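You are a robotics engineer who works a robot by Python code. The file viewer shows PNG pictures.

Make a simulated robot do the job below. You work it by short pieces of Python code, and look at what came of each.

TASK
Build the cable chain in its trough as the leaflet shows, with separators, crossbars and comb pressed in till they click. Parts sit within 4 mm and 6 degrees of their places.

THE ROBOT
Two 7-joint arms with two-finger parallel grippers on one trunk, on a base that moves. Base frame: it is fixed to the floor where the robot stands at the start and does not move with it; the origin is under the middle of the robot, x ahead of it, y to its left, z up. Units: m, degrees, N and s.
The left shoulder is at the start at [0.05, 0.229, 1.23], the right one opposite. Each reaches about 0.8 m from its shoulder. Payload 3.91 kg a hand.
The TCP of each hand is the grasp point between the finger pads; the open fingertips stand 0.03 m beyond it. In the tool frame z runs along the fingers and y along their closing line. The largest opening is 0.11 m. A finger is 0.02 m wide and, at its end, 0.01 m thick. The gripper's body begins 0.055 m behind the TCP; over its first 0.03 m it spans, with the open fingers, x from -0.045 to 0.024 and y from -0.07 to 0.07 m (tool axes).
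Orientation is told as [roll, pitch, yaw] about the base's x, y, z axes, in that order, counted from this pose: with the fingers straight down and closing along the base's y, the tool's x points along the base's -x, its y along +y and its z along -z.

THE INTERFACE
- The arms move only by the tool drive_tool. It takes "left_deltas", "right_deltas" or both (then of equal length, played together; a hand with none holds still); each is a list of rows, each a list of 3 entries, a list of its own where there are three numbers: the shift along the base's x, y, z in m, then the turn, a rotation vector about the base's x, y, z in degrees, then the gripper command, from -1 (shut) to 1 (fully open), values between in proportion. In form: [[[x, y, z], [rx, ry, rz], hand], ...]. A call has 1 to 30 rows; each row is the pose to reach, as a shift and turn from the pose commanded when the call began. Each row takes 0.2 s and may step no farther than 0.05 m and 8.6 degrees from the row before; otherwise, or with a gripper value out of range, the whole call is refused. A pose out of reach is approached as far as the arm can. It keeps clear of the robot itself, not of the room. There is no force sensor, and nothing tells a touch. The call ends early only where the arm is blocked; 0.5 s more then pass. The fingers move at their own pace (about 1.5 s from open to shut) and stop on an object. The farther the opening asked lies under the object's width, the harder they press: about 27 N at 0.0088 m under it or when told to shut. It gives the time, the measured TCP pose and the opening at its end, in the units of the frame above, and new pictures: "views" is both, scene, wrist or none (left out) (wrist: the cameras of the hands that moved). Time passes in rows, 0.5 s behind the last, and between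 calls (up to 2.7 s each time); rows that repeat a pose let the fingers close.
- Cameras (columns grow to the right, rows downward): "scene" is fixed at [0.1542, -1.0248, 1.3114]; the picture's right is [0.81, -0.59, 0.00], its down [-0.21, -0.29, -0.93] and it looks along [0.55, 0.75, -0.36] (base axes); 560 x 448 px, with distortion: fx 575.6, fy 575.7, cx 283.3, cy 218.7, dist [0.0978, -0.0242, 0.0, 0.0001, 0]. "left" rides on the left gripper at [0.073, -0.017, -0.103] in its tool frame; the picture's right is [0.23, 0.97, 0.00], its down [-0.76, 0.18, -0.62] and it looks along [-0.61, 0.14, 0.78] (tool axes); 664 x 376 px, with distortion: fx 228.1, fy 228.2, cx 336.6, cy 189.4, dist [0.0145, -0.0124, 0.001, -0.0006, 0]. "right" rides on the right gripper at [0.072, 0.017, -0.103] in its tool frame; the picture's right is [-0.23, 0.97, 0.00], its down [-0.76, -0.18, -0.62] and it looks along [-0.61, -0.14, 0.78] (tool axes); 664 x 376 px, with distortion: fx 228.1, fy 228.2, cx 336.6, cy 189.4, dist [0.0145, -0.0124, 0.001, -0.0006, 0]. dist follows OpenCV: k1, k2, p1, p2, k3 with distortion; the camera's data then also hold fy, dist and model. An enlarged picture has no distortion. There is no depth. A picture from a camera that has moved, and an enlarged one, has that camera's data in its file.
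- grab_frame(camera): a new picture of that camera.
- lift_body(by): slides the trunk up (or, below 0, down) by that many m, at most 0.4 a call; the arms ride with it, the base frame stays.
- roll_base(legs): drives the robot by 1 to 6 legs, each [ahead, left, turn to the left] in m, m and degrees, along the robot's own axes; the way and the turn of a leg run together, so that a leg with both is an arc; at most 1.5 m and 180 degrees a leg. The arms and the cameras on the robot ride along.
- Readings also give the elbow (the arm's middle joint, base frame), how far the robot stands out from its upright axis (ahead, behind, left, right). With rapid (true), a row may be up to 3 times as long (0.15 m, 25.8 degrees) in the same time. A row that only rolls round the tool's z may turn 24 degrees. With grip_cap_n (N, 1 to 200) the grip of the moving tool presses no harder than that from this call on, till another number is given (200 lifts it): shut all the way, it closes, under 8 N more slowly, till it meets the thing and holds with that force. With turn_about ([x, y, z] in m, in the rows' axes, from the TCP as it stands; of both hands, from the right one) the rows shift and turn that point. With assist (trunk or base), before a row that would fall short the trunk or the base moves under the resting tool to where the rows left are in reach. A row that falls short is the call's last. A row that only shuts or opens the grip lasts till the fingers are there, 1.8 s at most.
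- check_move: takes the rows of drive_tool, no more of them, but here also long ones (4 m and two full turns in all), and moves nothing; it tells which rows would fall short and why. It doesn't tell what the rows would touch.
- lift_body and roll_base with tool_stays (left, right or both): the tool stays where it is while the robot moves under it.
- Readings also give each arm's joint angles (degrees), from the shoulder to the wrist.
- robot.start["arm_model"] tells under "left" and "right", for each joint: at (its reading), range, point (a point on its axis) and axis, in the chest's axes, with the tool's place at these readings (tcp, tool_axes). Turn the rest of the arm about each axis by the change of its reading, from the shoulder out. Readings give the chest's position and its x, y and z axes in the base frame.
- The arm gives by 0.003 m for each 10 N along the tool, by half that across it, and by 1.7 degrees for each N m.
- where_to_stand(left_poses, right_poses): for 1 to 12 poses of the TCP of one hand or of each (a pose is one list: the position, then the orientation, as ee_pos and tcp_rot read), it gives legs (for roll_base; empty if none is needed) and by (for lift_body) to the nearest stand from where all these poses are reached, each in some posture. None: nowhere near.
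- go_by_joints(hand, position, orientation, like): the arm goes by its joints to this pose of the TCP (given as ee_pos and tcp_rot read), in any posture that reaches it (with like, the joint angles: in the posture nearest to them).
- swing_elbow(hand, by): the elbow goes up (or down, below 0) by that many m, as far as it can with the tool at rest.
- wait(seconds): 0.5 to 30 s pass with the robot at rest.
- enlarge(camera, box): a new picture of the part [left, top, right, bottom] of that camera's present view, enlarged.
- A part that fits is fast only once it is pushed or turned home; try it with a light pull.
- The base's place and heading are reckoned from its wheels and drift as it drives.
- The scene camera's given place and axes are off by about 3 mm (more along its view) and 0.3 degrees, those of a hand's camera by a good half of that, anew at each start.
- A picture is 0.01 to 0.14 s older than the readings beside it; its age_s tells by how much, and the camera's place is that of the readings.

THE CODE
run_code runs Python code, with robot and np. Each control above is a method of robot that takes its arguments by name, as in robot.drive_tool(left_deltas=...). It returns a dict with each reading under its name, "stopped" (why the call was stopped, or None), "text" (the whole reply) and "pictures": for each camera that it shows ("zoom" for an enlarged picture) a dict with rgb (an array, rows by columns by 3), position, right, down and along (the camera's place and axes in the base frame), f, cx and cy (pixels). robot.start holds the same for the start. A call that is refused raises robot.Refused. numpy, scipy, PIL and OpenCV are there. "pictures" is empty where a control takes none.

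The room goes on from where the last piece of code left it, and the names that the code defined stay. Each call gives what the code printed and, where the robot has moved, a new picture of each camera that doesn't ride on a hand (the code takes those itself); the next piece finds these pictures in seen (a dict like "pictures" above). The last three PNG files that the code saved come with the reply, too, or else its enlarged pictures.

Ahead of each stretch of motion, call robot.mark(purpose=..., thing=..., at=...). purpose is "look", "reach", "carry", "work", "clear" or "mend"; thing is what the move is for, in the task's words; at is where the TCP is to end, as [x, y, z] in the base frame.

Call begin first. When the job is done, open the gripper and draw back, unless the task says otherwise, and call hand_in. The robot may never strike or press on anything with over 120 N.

Request:
begin()

```text
The code runs in /workdir/runs/start0.
time: 0.0
left_ee_pos: [0.3908, 0.1443, 1.1661]
left_tcp_rot: [0.0, 0.1, 0.1]
left_gripper_width: 0.1098
left_joint angles: [105.2, 41.6, -84.1, 112.4, -73.1, 100.2, -107.1]
left_elbow: [0.285, 0.4213, 1.297]
right_ee_pos: [0.3014, -0.1824, 1.1336]
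right_tcp_rot: [0.0, 0.0, 0.0]
right_gripper_width: 0.1098
right_joint angles: [84.0, 51.0, -61.0, 134.4, -75.2, 109.9, -95.0]
right_elbow: [0.2575, -0.4613, 1.2172]
trunk travel left (down, up): [-0.45, 0.053]
robot x, y, heading: [-0.0016, -0.0024, 0.2]
stands out: [0.436, 0.295, 0.481, 0.527]
chest position: [-0.0008, -0.0002, 1.2295]
chest axes: [[1.0, 0.0, 0.0], [0.0, 1.0, 0.0], [0.0, 0.0, 1.0]]
at 0 s; pictures: scene
```

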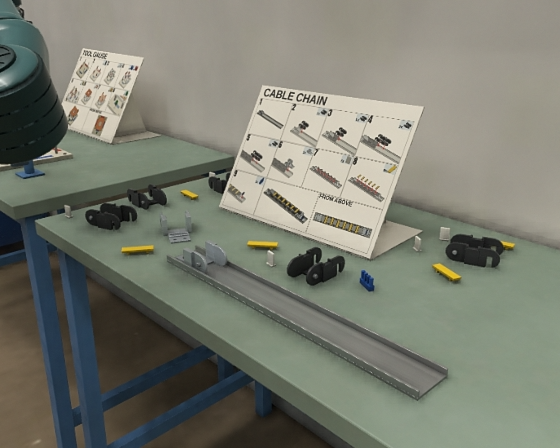

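```python
from PIL import Image
import os
def save(p,name):
    Image.fromarray(np.asarray(p['rgb']).astype('uint8')).save(name)
print(robot.start.keys())
print(robot.start['arm_model'])
r=robot.enlarge(camera='scene',box=[215,75,430,265]); save(r['pictures']['zoom'],'leaf.png')
print({k:v for k,v in r['pictures']['zoom'].items() if k!='rgb'}, r['pictures']['zoom']['rgb'].shape)
for c in ['left','right']:
    r=robot.grab_frame(camera=c); save(r['pictures'][c],c+'.png'); print({k:v for k,v in r['pictures'][c].items() if k!='rgb'})
```

```text
dict_keys(['stopped', 'text', 'time', 'left_ee_pos', 'left_tcp_rot', 'left_gripper_width', 'left_joint angles', 'left_elbow', 'right_ee_pos', 'right_tcp_rot', 'right_gripper_width', 'right_joint angles', 'right_elbow', 'trunk travel left (down, up)', 'robot x, y, heading', 'stands out', 'chest position', 'chest axes', 'pictures', 'arm_model'])
{'left': {'at': [105.24, 41.63, -84.06, 112.38, -73.13, 100.23, -107.07], 'range': [[-66.0, 170.0], [-23.0, 147.0], [-147.0, 147.0], [2.0, 144.0], [-164.0, 164.0], [-115.0, 115.0], [-172.0, 172.0]], 'point': [[0.05, 0.1646, 0.0], [0.05, 0.229, 0.0], [0.1171, 0.2908, 0.0183], [0.2858, 0.4201, 0.0664], [0.3316, 0.3364, 0.0892], [0.3907, 0.1446, 0.1255], [0.3907, 0.1445, 0.0705]], 'axis': [[0.0, -1.0, 0.0], [-0.2629, 0.0, 0.9648], [-0.7212, -0.6643, -0.1965], [0.3278, -0.0773, -0.9416], [-0.2897, 0.9404, -0.1781], [0.9557, 0.2945, 0.0003], [-0.0005, 0.0004, 1.0]], 'slides': [False, False, False, False, False, False, False], 'tcp': [0.3908, 0.1445, -0.0645], 'tool_axes': [[-1.0, -0.001, -0.0005], [-0.001, 1.0, -0.0004], [0.0005, -0.0004, -1.0]]}, 'right': {'at': [84.0, 50.99, -60.96, 134.35, -75.16, 109.91, -94.99], 'range': [[-66.0, 170.0], [-23.0, 147.0], [-147.0, 147.0], [2.0, 144.0], [-164.0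, 164.0], [-115.0, 115.0], [-172.0, 172.0]], 'point': [[0.05, -0.1646, 0.0], [0.05, -0.229, 0.0], [0.1082, -0.3013, -0.0061], [0.2586, -0.4589, -0.0122], [0.2856, -0.3724, 0.0254], [0.3022, -0.1813, 0.0948], [0.3022, -0.1813, 0.0398]], 'axis': [[0.0, -1.0, 0.0], [-0.1045, 0.0, -0.9945], [0.6261, -0.777, -0.0658], [-0.2838, -0.3056, 0.9089], [0.0817, 0.9367, 0.3405], [-0.9962, 0.0869, -0.0001], [0.0001, -0.0001, -1.0]], 'slides': [False, False, False, False, False, False, False], 'tcp': [0.3022, -0.1813, -0.0952], 'tool_axes': [[-1.0, 0.0, -0.0001], [0.0, 1.0, -0.0001], [0.0001, -0.0001, -1.0]]}}
{'position': array([ 0.1542, -1.0248,  1.3114]), 'right': array([ 0.8099, -0.5865,  0.    ]), 'down': array([-0.2128, -0.2938, -0.9319]), 'along': array([ 0.5466,  0.7548, -0.3627]), 'f': 1356.5, 'cx': 188.6, 'cy': 336.4, 'age_s': 0.103} (445, 560, 3)
{'position': array([0.3165, 0.1268, 1.2694]), 'right': array([-2.285e-01,  9.735e-01,  3.000e-04]), 'down': array([0.7606, 0.1784, 0.6242]), 'along': array([ 0.6076,  0.1429, -0.7812]), 'f': 228.1, 'cx': 336.6, 'cy': 189.4, 'fy': 228.2, 'dist': array([ 0.0145, -0.0124,  0.001 , -0.0006,  0.    ]), 'model': 'radial', 'age_s': 0.091}
{'position': array([ 0.2288, -0.1643,  1.2371]), 'right': array([ 0.2263,  0.974 , -0.001 ]), 'down': array([ 0.761 , -0.1761,  0.6245]), 'along': array([ 0.6081, -0.1421, -0.7811]), 'f': 228.1, 'cx': 336.6, 'cy': 189.4, 'fy': 228.2, 'dist': array([ 0.0145, -0.0124,  0.001 , -0.0006,  0.    ]), 'model': 'radial', 'age_s': 0.112}
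at 0 s; pictures: leaf.png, left.png, right.png
```

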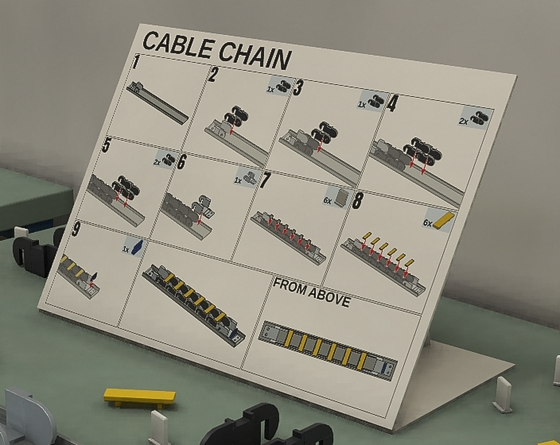

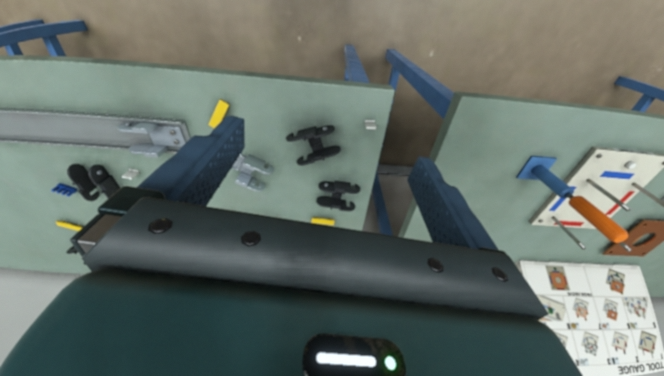

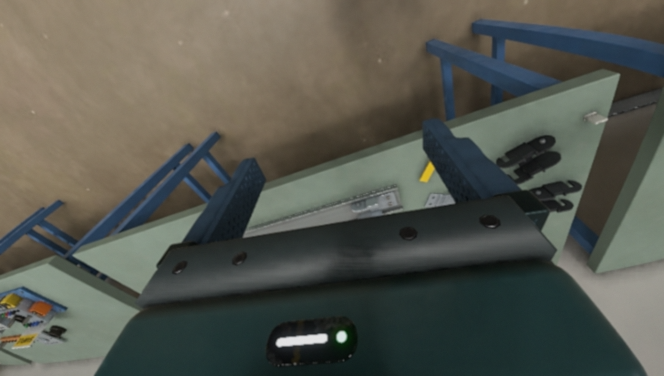

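```python
def zoom(cam,box,name,scale=1):
    r=robot.enlarge(camera=cam,box=box); p=r['pictures']['zoom']
    im=Image.fromarray(np.asarray(p['rgb']).astype('uint8'))
    if scale!=1: im=im.resize((int(im.width*scale),int(im.height*scale)),Image.LANCZOS)
    im.save(name); return p
zoom('scene',[245,92,335,164],'a.png',2)
zoom('scene',[320,100,415,176],'b.png',2)
zoom('scene',[225,128,318,202],'c.png',2)
```

```text
at 0 s; pictures: a.png, b.png, c.png
```

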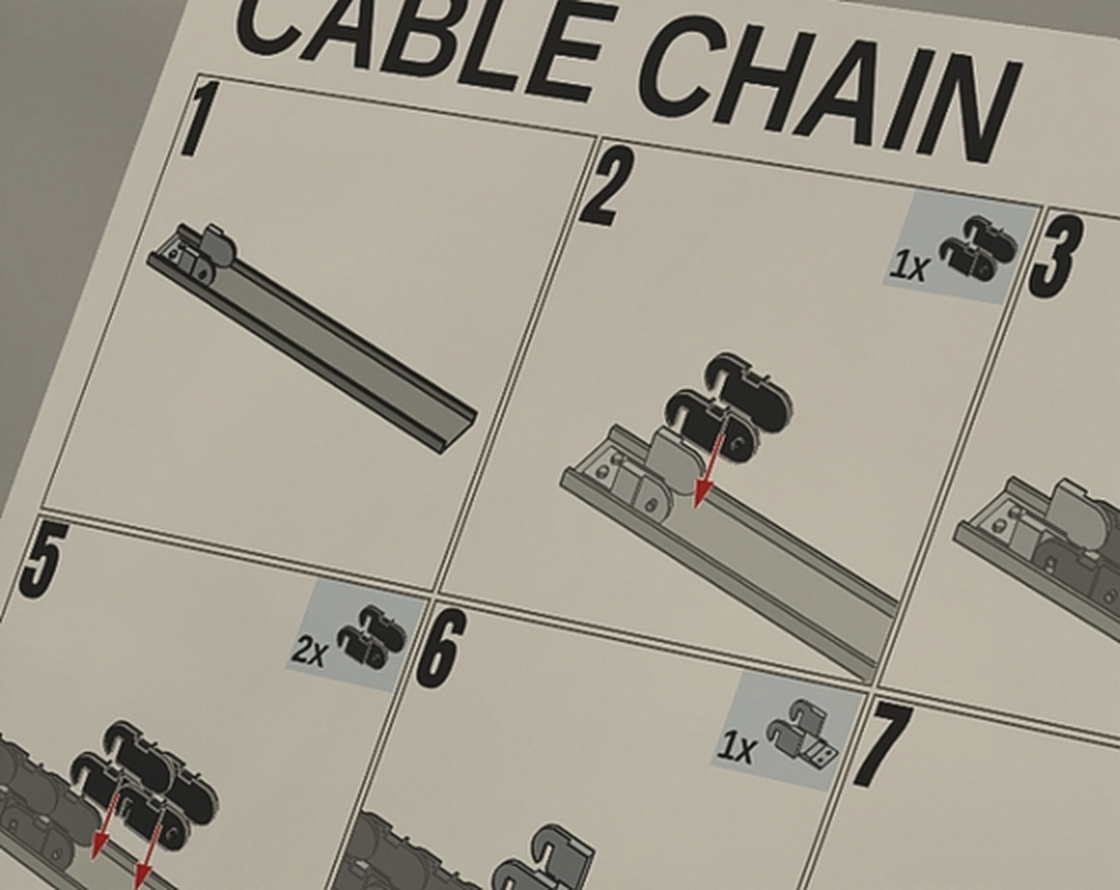

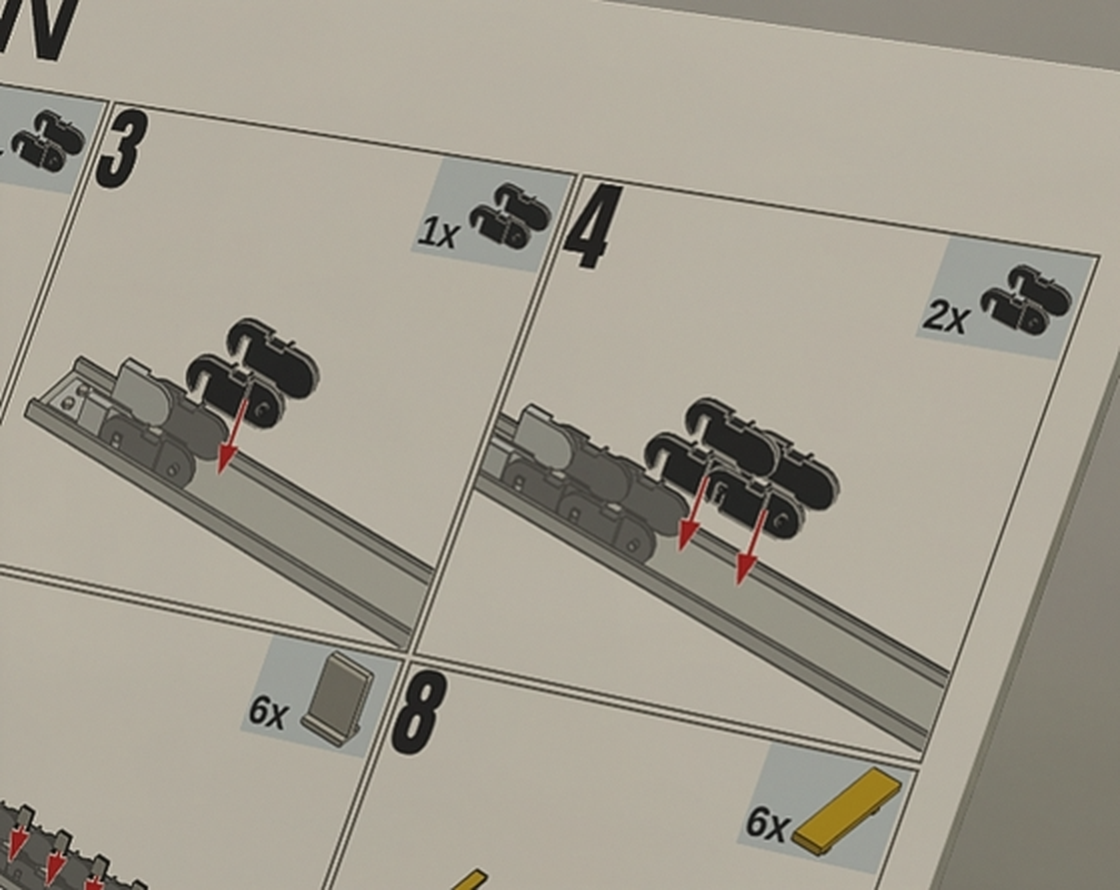

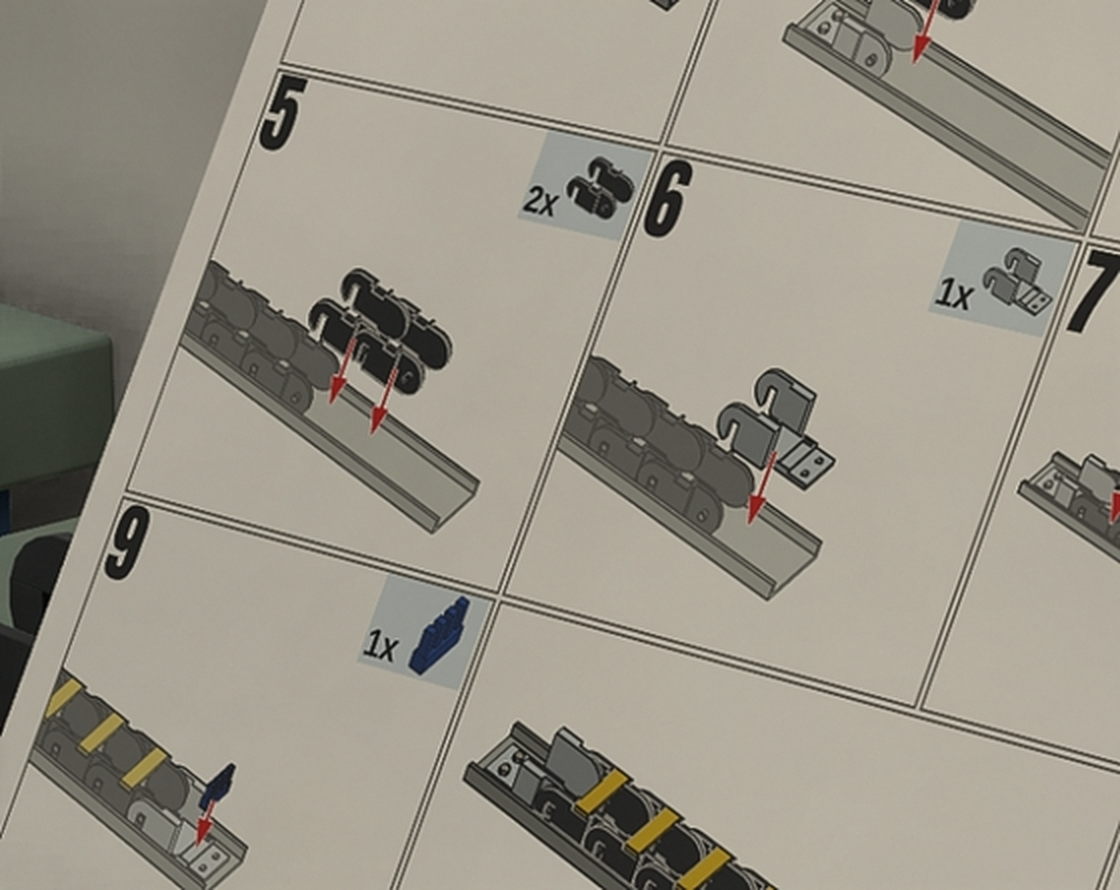

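```python
zoom('scene',[305,145,398,219],'a.png',2)
zoom('scene',[300,185,393,259],'b.png',2)
zoom('scene',[222,165,315,239],'c.png',2)
```

```text
at 0 s; pictures: a.png, b.png, c.png
```

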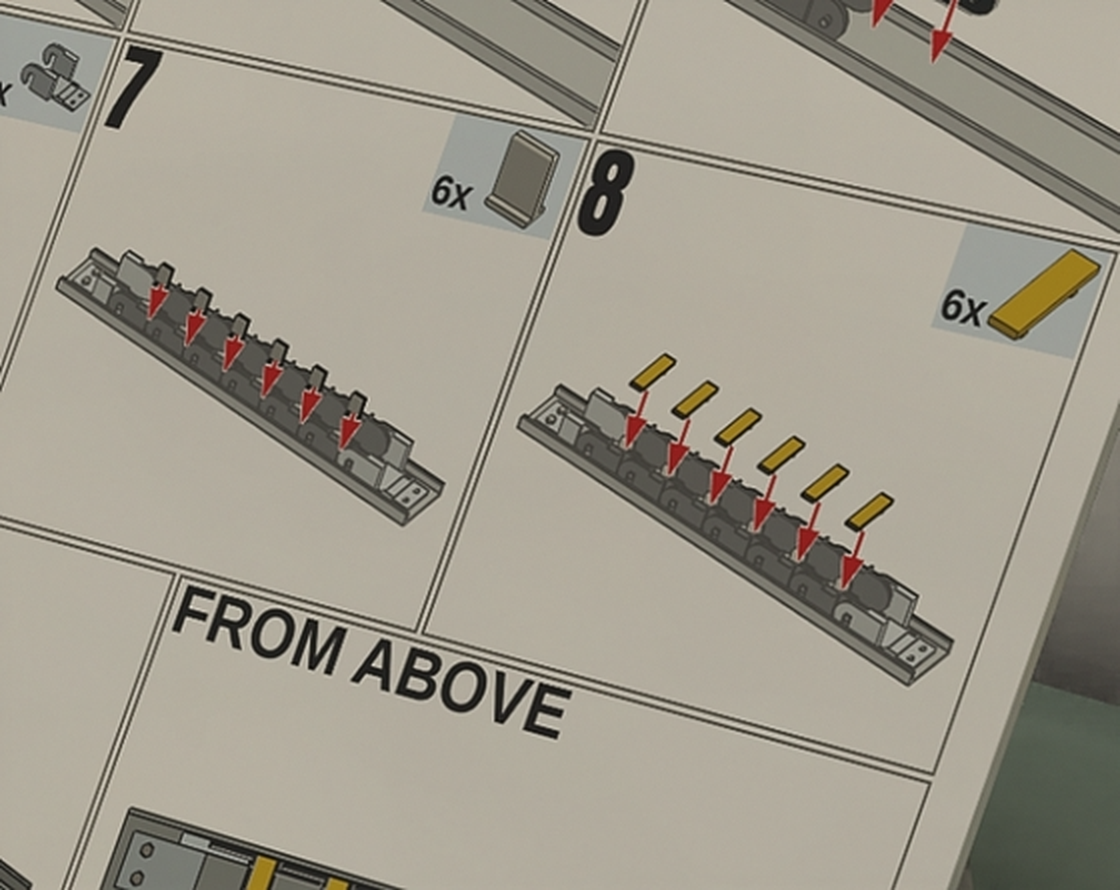

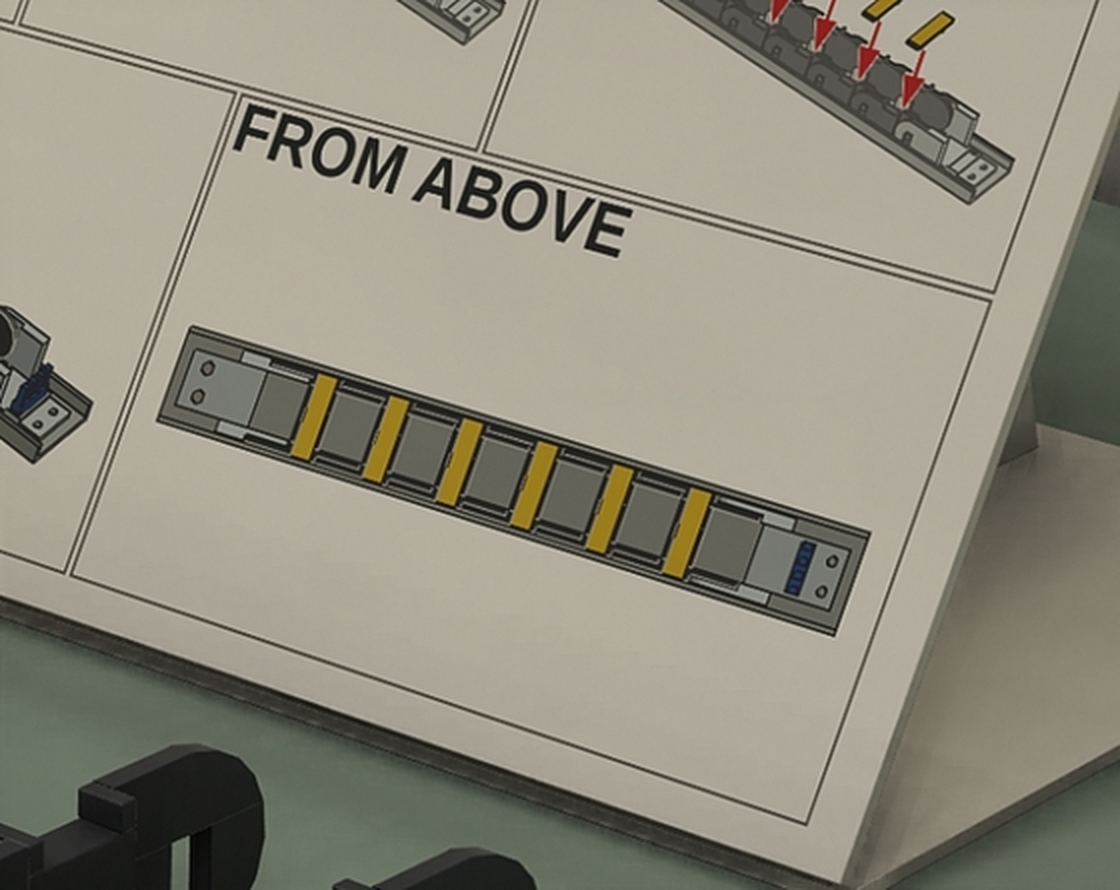

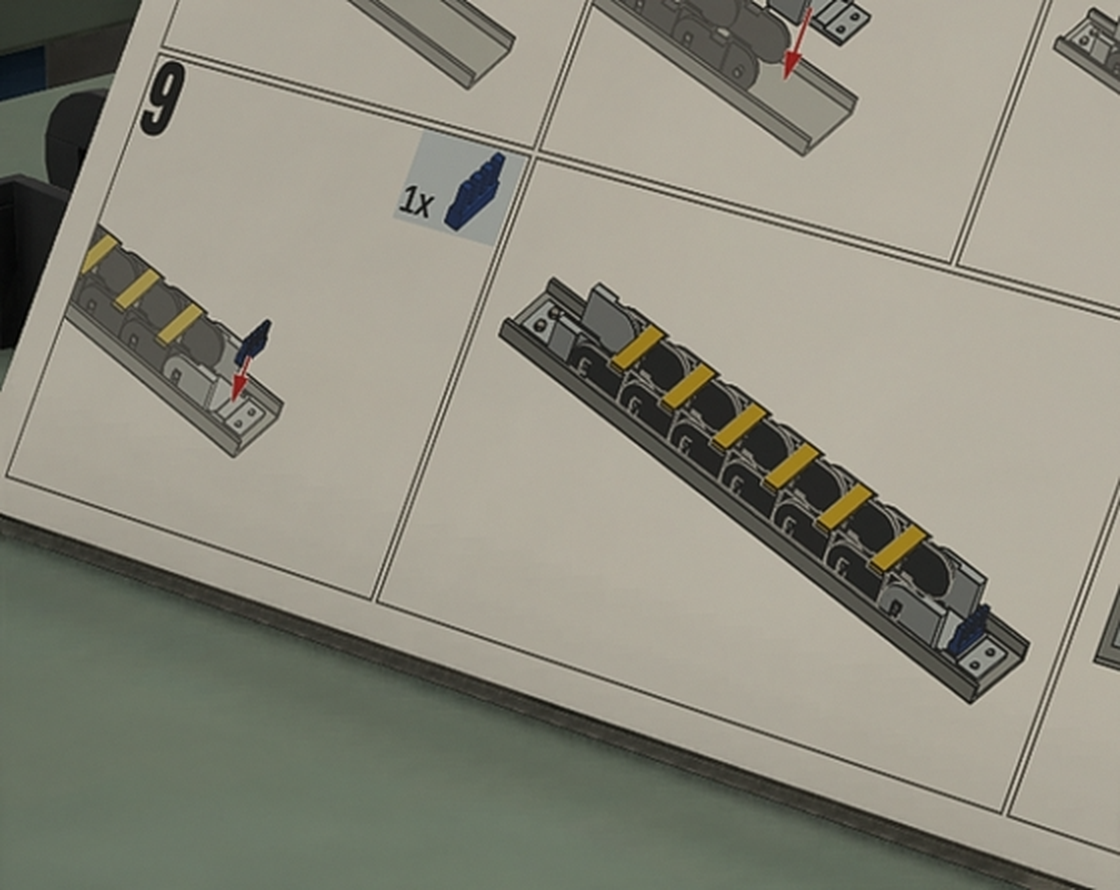

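```python
zoom('scene',[55,165,148,239],'a.png',2)
zoom('scene',[145,165,238,239],'b.png',2)
zoom('scene',[150,215,243,289],'c.png',2)
```

```text
at 0 s; pictures: a.png, b.png, c.png
```

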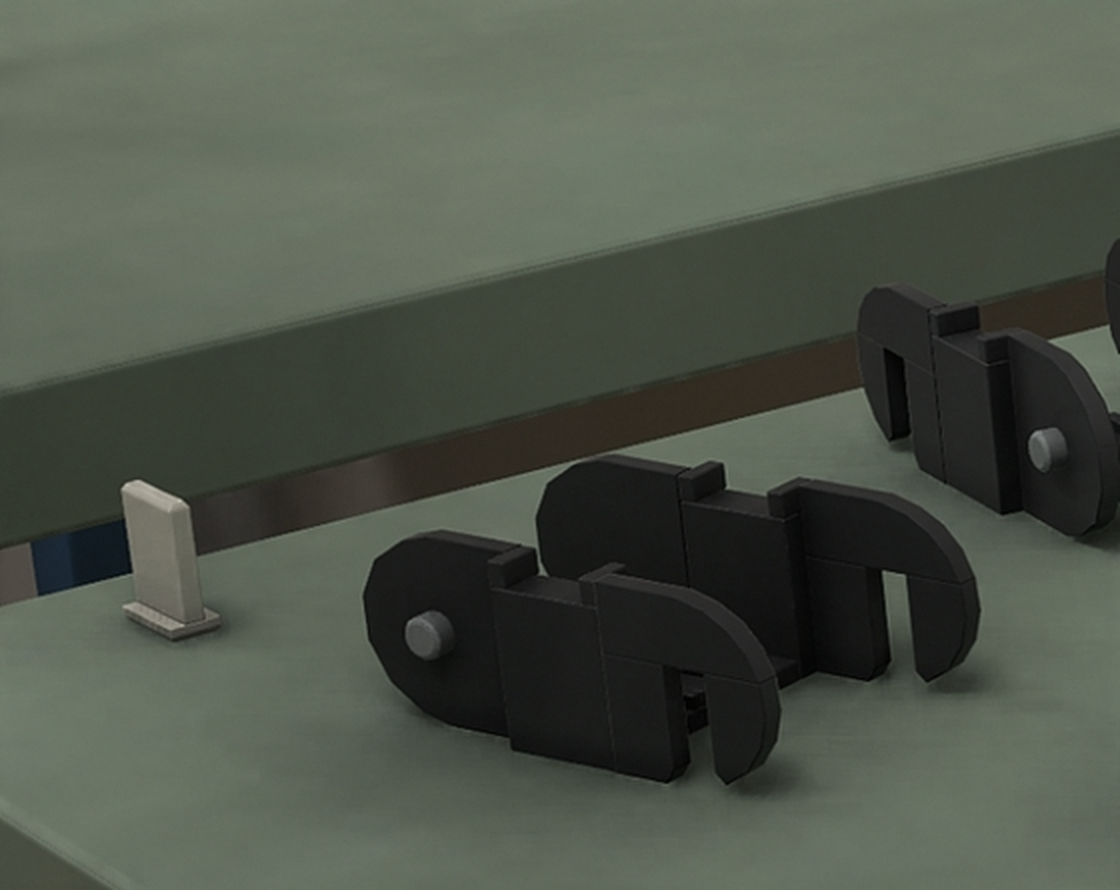

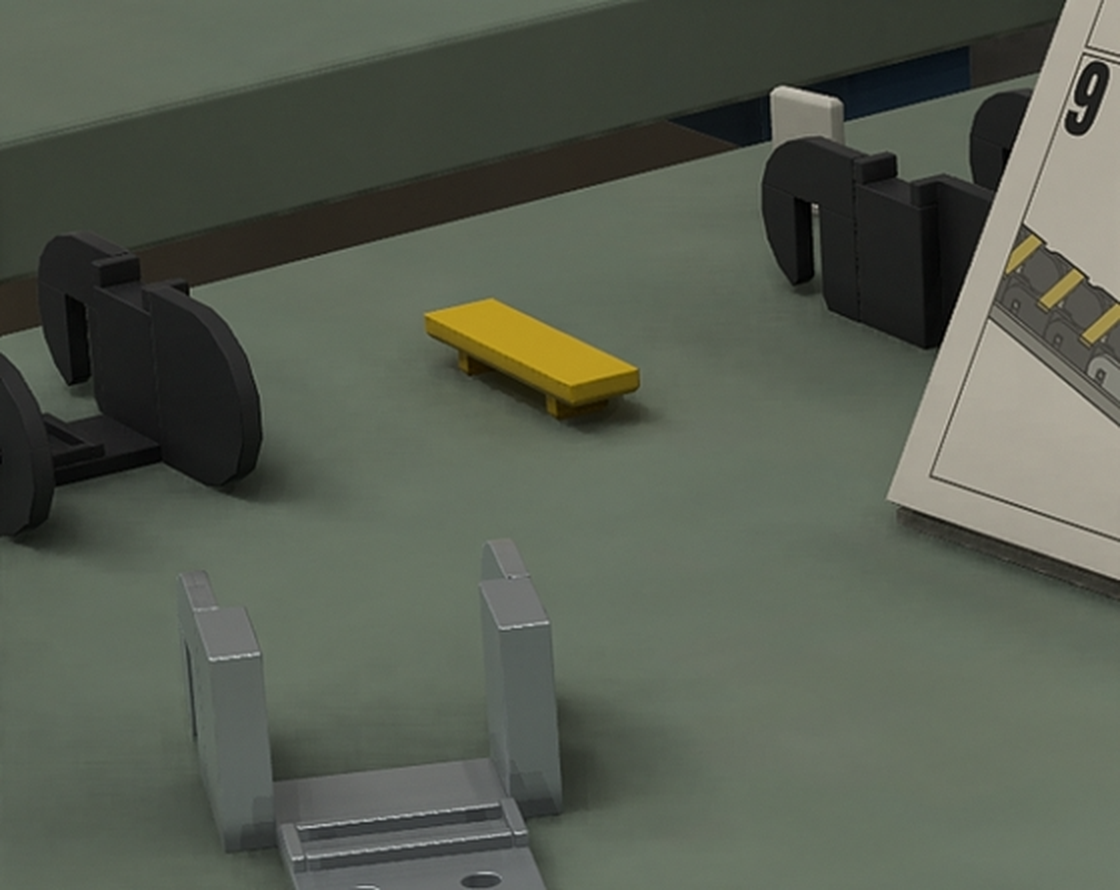

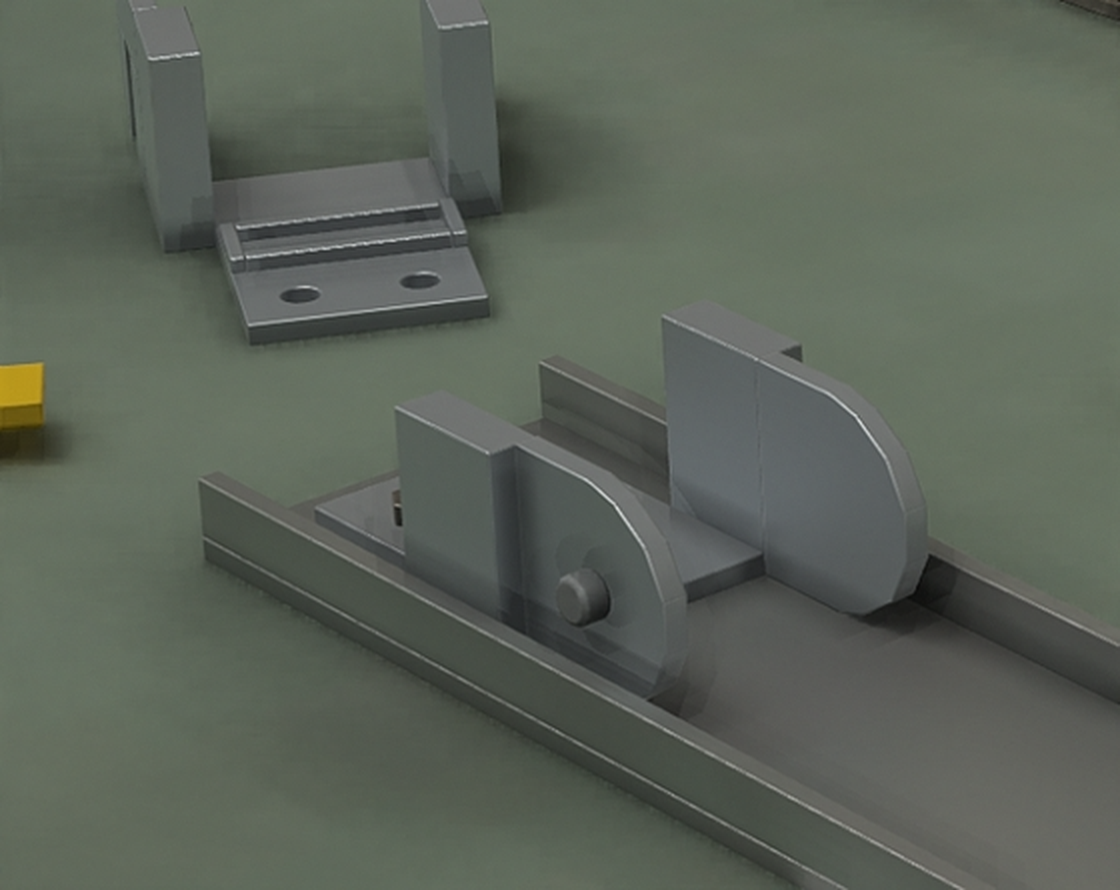

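```python
zoom('scene',[240,225,333,299],'a.png',2)
zoom('scene',[295,235,388,309],'b.png',2)
zoom('scene',[410,215,525,295],'c.png',2)
```

```text
at 0 s; pictures: a.png, b.png, c.png
```

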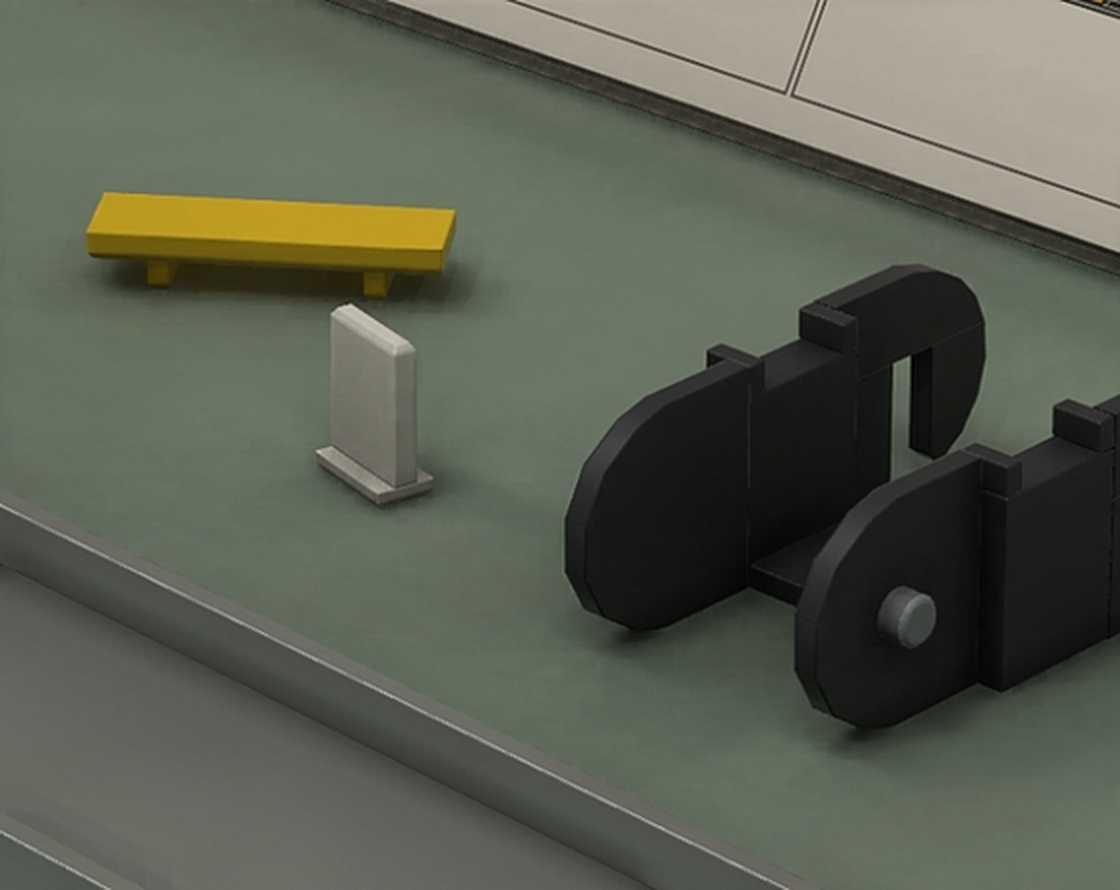

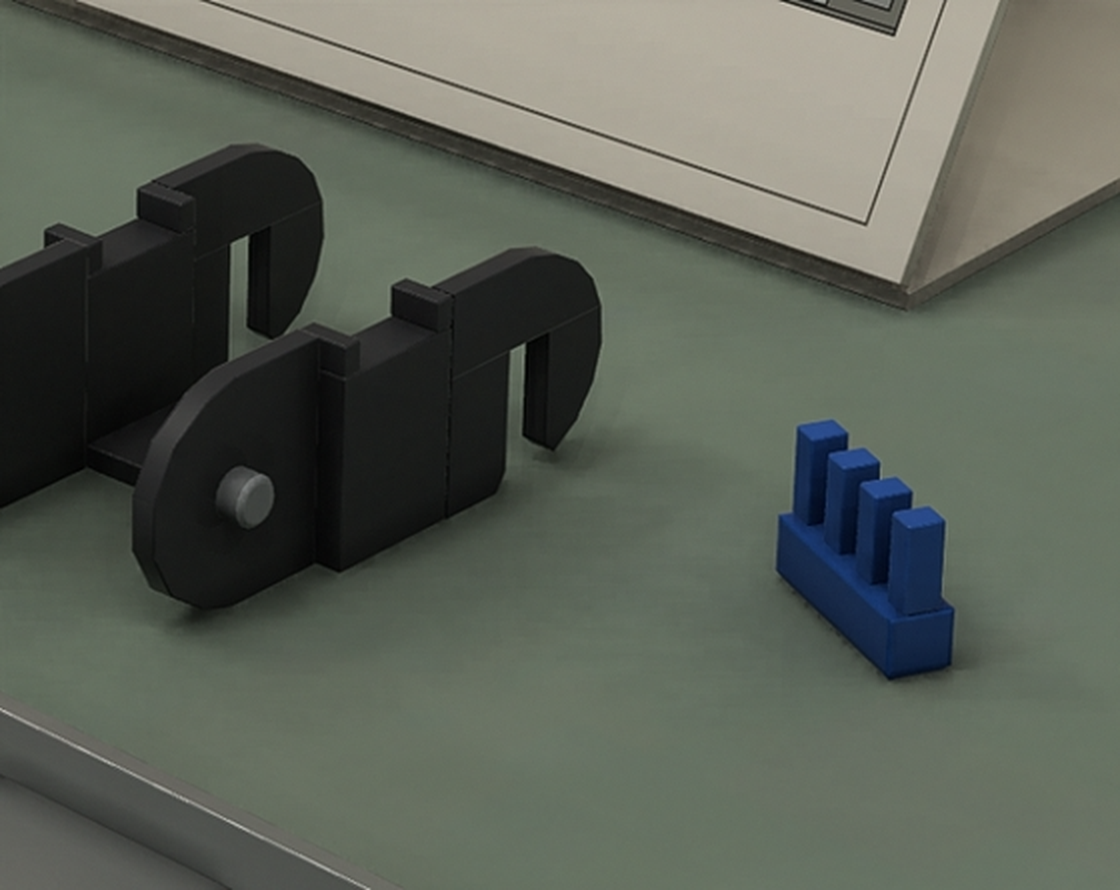

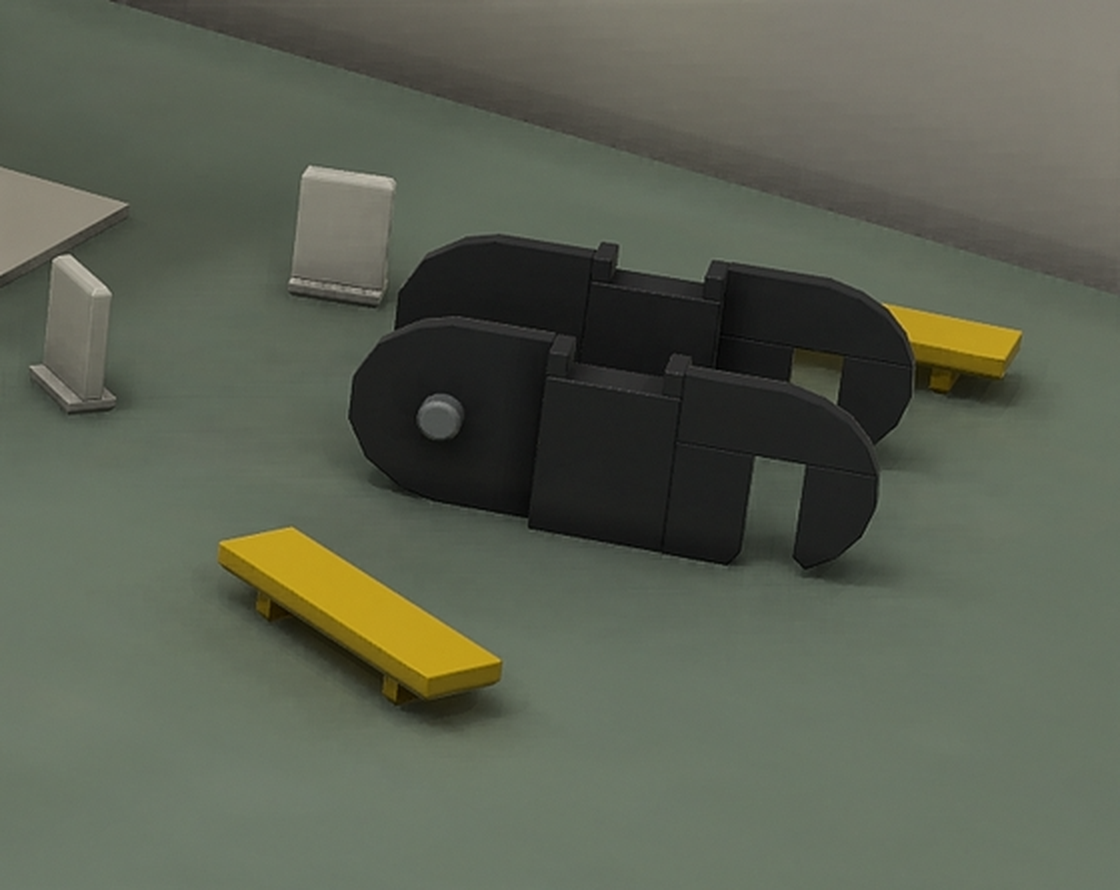

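```python
import cv2
def cam_of(p):
    return {k:(np.array(v,dtype=float) if k in('position','right','down','along','dist') else v) for k,v in p.items() if k!='rgb'}
P={}
def Z(cam,box,name,scale=2):
    r=robot.enlarge(camera=cam,box=[int(round(b)) for b in box]); p=r['pictures']['zoom']
    im=Image.fromarray(np.asarray(p['rgb']).astype('uint8'))
    c=cam_of(p)
    if scale!=1:
        im=im.resize((int(im.width*scale),int(im.height*scale)),Image.LANCZOS)
        c['f']*=scale; c['cx']=(c['cx']+.5)*scale-.5; c['cy']=(c['cy']+.5)*scale-.5
        if 'fy' in c: c['fy']*=scale
    c['img']=np.array(im)
    if name: im.save(name+'.png'); P[name]=c
    return c
def ray(c,uv):
    u,v=uv; x=(u-c['cx'])/c['f']; y=(v-c['cy'])/c.get('fy',c['f'])
    if 'dist' in c and np.any(c['dist']):
        x,y=cv2.undistortPoints(np.array([[[x,y]]],float),np.eye(3),np.array(c['dist'],float)).ravel()
    d=c['along']+x*c['right']+y*c['down']; return d/np.linalg.norm(d)
def hit(c,uv,z):
    d=ray(c,uv); return c['position']+d*(z-c['position'][2])/d[2]
def proj(c,X):
    X=np.atleast_2d(X)-c['position']; z=X@c['along']; x=X@c['right']/z; y=X@c['down']/z
    if 'dist' in c and np.any(c['dist']):
        k1,k2,p1,p2,k3=c['dist']; r2=x*x+y*y; s=1+k1*r2+k2*r2*r2+k3*r2**3
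        x,y=x*s+2*p1*x*y+p2*(r2+2*x*x), y*s+p1*(r2+2*y*y)+2*p2*x*y
    return np.c_[x*c['f']+c['cx'],y*c.get('fy',c['f'])+c['cy']]
def tri(*obs):
    A=np.zeros((3,3));b=np.zeros(3)
    for c,uv in obs:
        d=ray(c,uv);M=np.eye(3)-np.outer(d,d);A+=M;b+=M@c['position']
    X=np.linalg.solve(A,b)
    return X,[float(np.linalg.norm(np.cross(X-c['position'],ray(c,uv)))) for c,uv in obs]
np.set_printoptions(precision=4,suppress=True,linewidth=150)
c=Z('left',[225,100,400,230],'l1'); print({k:v for k,v in c.items() if k!='img'},c['img'].shape)
c=Z('left',[40,90,240,240],'l2');print(c['img'].shape)
c=Z('right',[340,90,620,250],'r1');print(c['img'].shape)
```

```text
{'position': array([0.3165, 0.1268, 1.2694]), 'right': array([-0.2285,  0.9735,  0.0003]), 'down': array([0.7606, 0.1784, 0.6242]), 'along': array([ 0.6076,  0.1429, -0.7812]), 'f': 1323.4, 'cx': 803.1, 'cy': 518.5, 'age_s': 0.091} (754, 1328, 3)
(754, 1328, 3)
(754, 1328, 3)
at 0 s; pictures: l1.png, l2.png, r1.png
```

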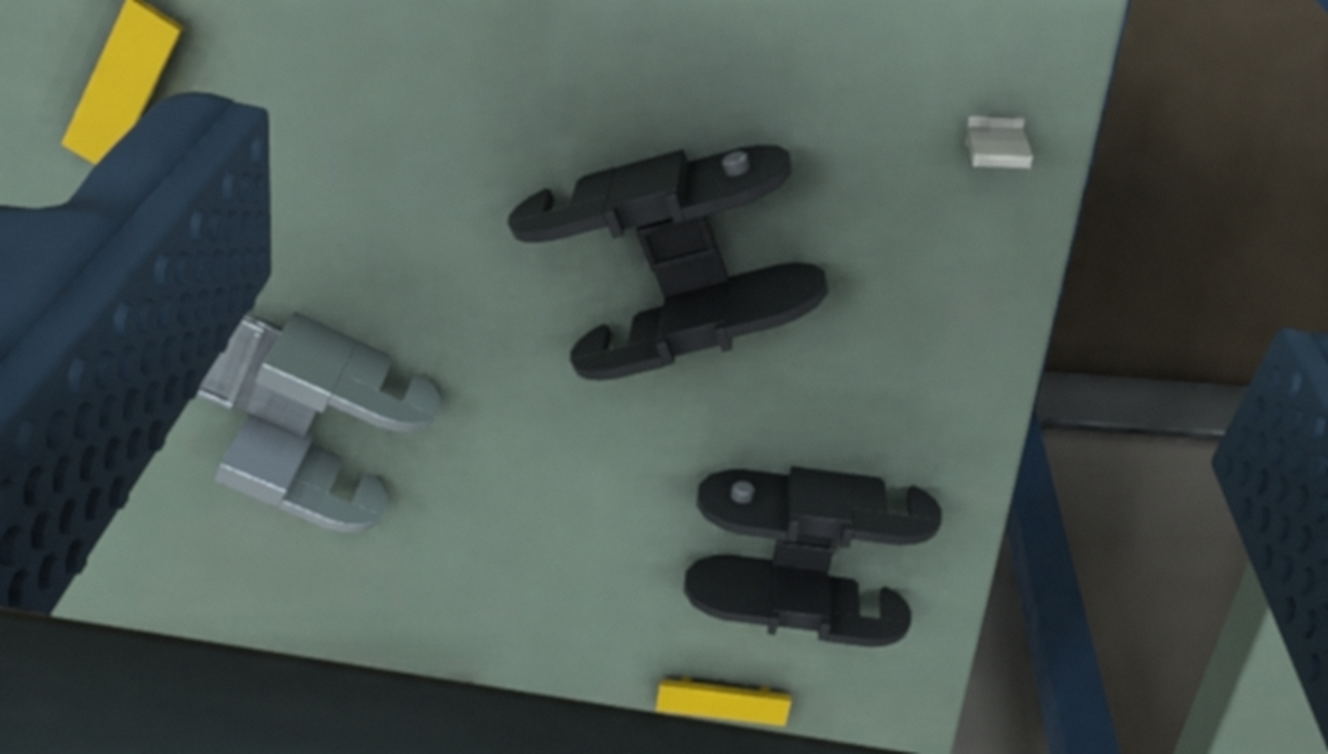

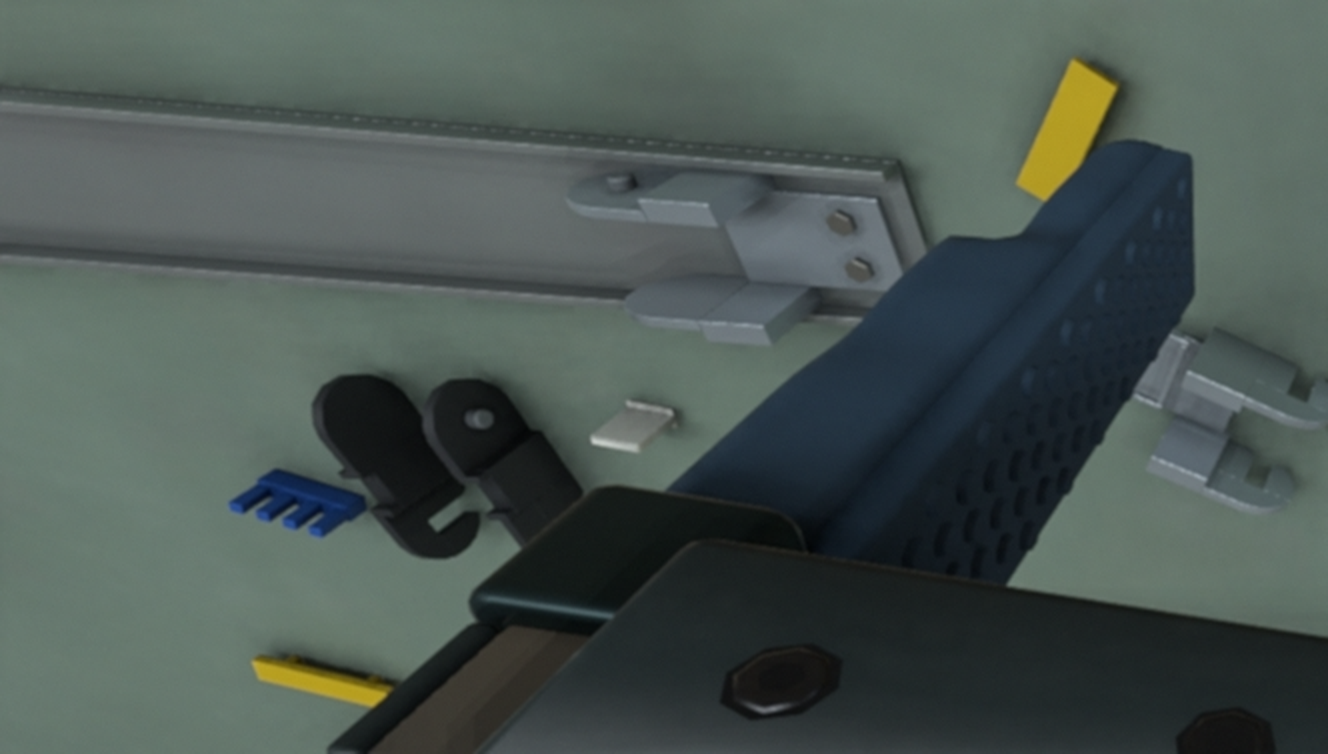

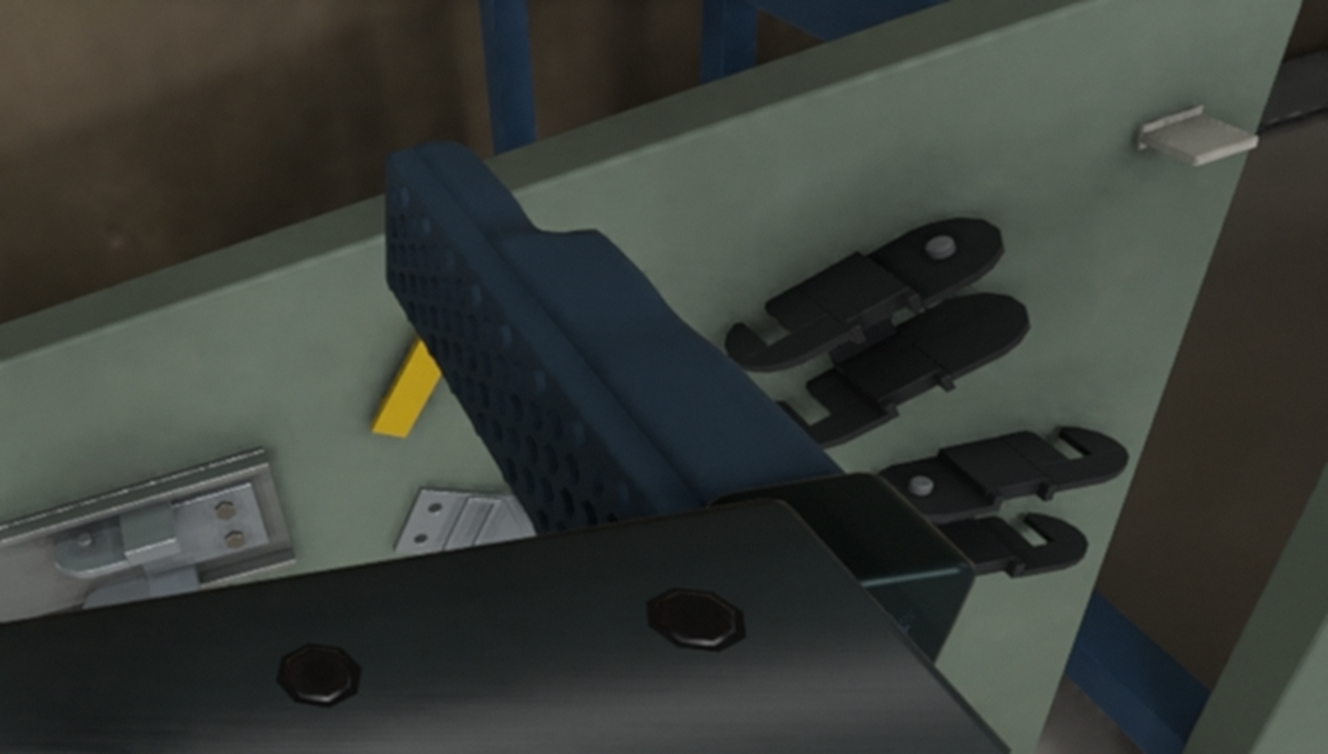

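```python
sA=Z('scene',[55,165,148,239],None); sB=Z('scene',[145,165,238,239],None); sC=Z('scene',[150,215,243,289],None)
sD=Z('scene',[240,225,333,299],None); sE=Z('scene',[295,235,388,309],None); sF=Z('scene',[410,215,525,295],None)
l1,l2,r1=P['l1'],P['l2'],P['r1']
print('pinA',tri((sA,(424,637)),(l1,(735,160)),(r1,(940,245))))
print('pinB',tri((sA,(1041,450)),(l1,(742,489)),(r1,(921,485))))
print('pinF',tri((sC,(573,600)),(l2,(621,178))))
print('bracket top corner',tri((sC,(396,408)),(l2,(710,201))))
print('bracket top corner2',tri((sC,(663,318)),(l2,(765,322))))
print('trough corner top',tri((sC,(199,480)),(l2,(884,168)),(r1,(265,461))))
print('bar2',tri((sB,(425,314)),(l1,(792,697))),tri((sB,(492,299)),(l1,(786,725))),tri((sB,(570,386)),(l1,(660,686))),tri((sB,(639,368)),(l1,(656,711))))
print('comb',tri((sE,(918,513)),(l2,(236,507))),tri((sE,(821,426)),(l2,(318,531))))
Z('scene',[100,225,193,299],'a');Z('scene',[365,340,458,414],'b');Z('scene',[20,190,113,264],'c')
```

```text
pinA (array([0.4938, 0.1468, 0.8657]), [0.0032696046825093934, 0.0018879120694752023, 0.0025824759362215225])
pinB (array([0.6229, 0.1762, 0.8655]), [0.0024172605159972177, 0.0017511262815461187, 0.0029613124364253553])
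pinF (array([ 0.5646, -0.2028,  0.8717]), [0.0010973912555946655, 0.0010973912555948002])
bracket top corner (array([ 0.5575, -0.1614,  0.8882]), [0.0019775771294262205, 0.0019775771294263246])
bracket top corner2 (array([ 0.6062, -0.1545,  0.8879]), [0.001747177037658885, 0.0017471770376587036])
trough corner top (array([ 0.5451, -0.1119,  0.8616]), [0.0034386034339213773, 0.0027381999660129152, 0.0029089628997055576])
bar2 (array([0.741 , 0.221 , 0.8566]), [0.0018733329465952474, 0.0018733329465951672]) (array([0.7576, 0.2223, 0.857 ]), [0.0008962597851675429, 0.0008962597851677529]) (array([0.7444, 0.1621, 0.8578]), [0.0006062321516358162, 0.0006062321516356459]) (array([0.7604, 0.1629, 0.8581]), [0.0006090503257408992, 0.0006090503257405669])
comb (array([ 0.7718, -0.4189,  0.8745]), [0.0006516866910351261, 0.0006516866910351716]) (array([ 0.7802, -0.3907,  0.8739]), [0.0007059675406503516, 0.0007059675406502479])
at 0 s; pictures: a.png, b.png, c.png
```

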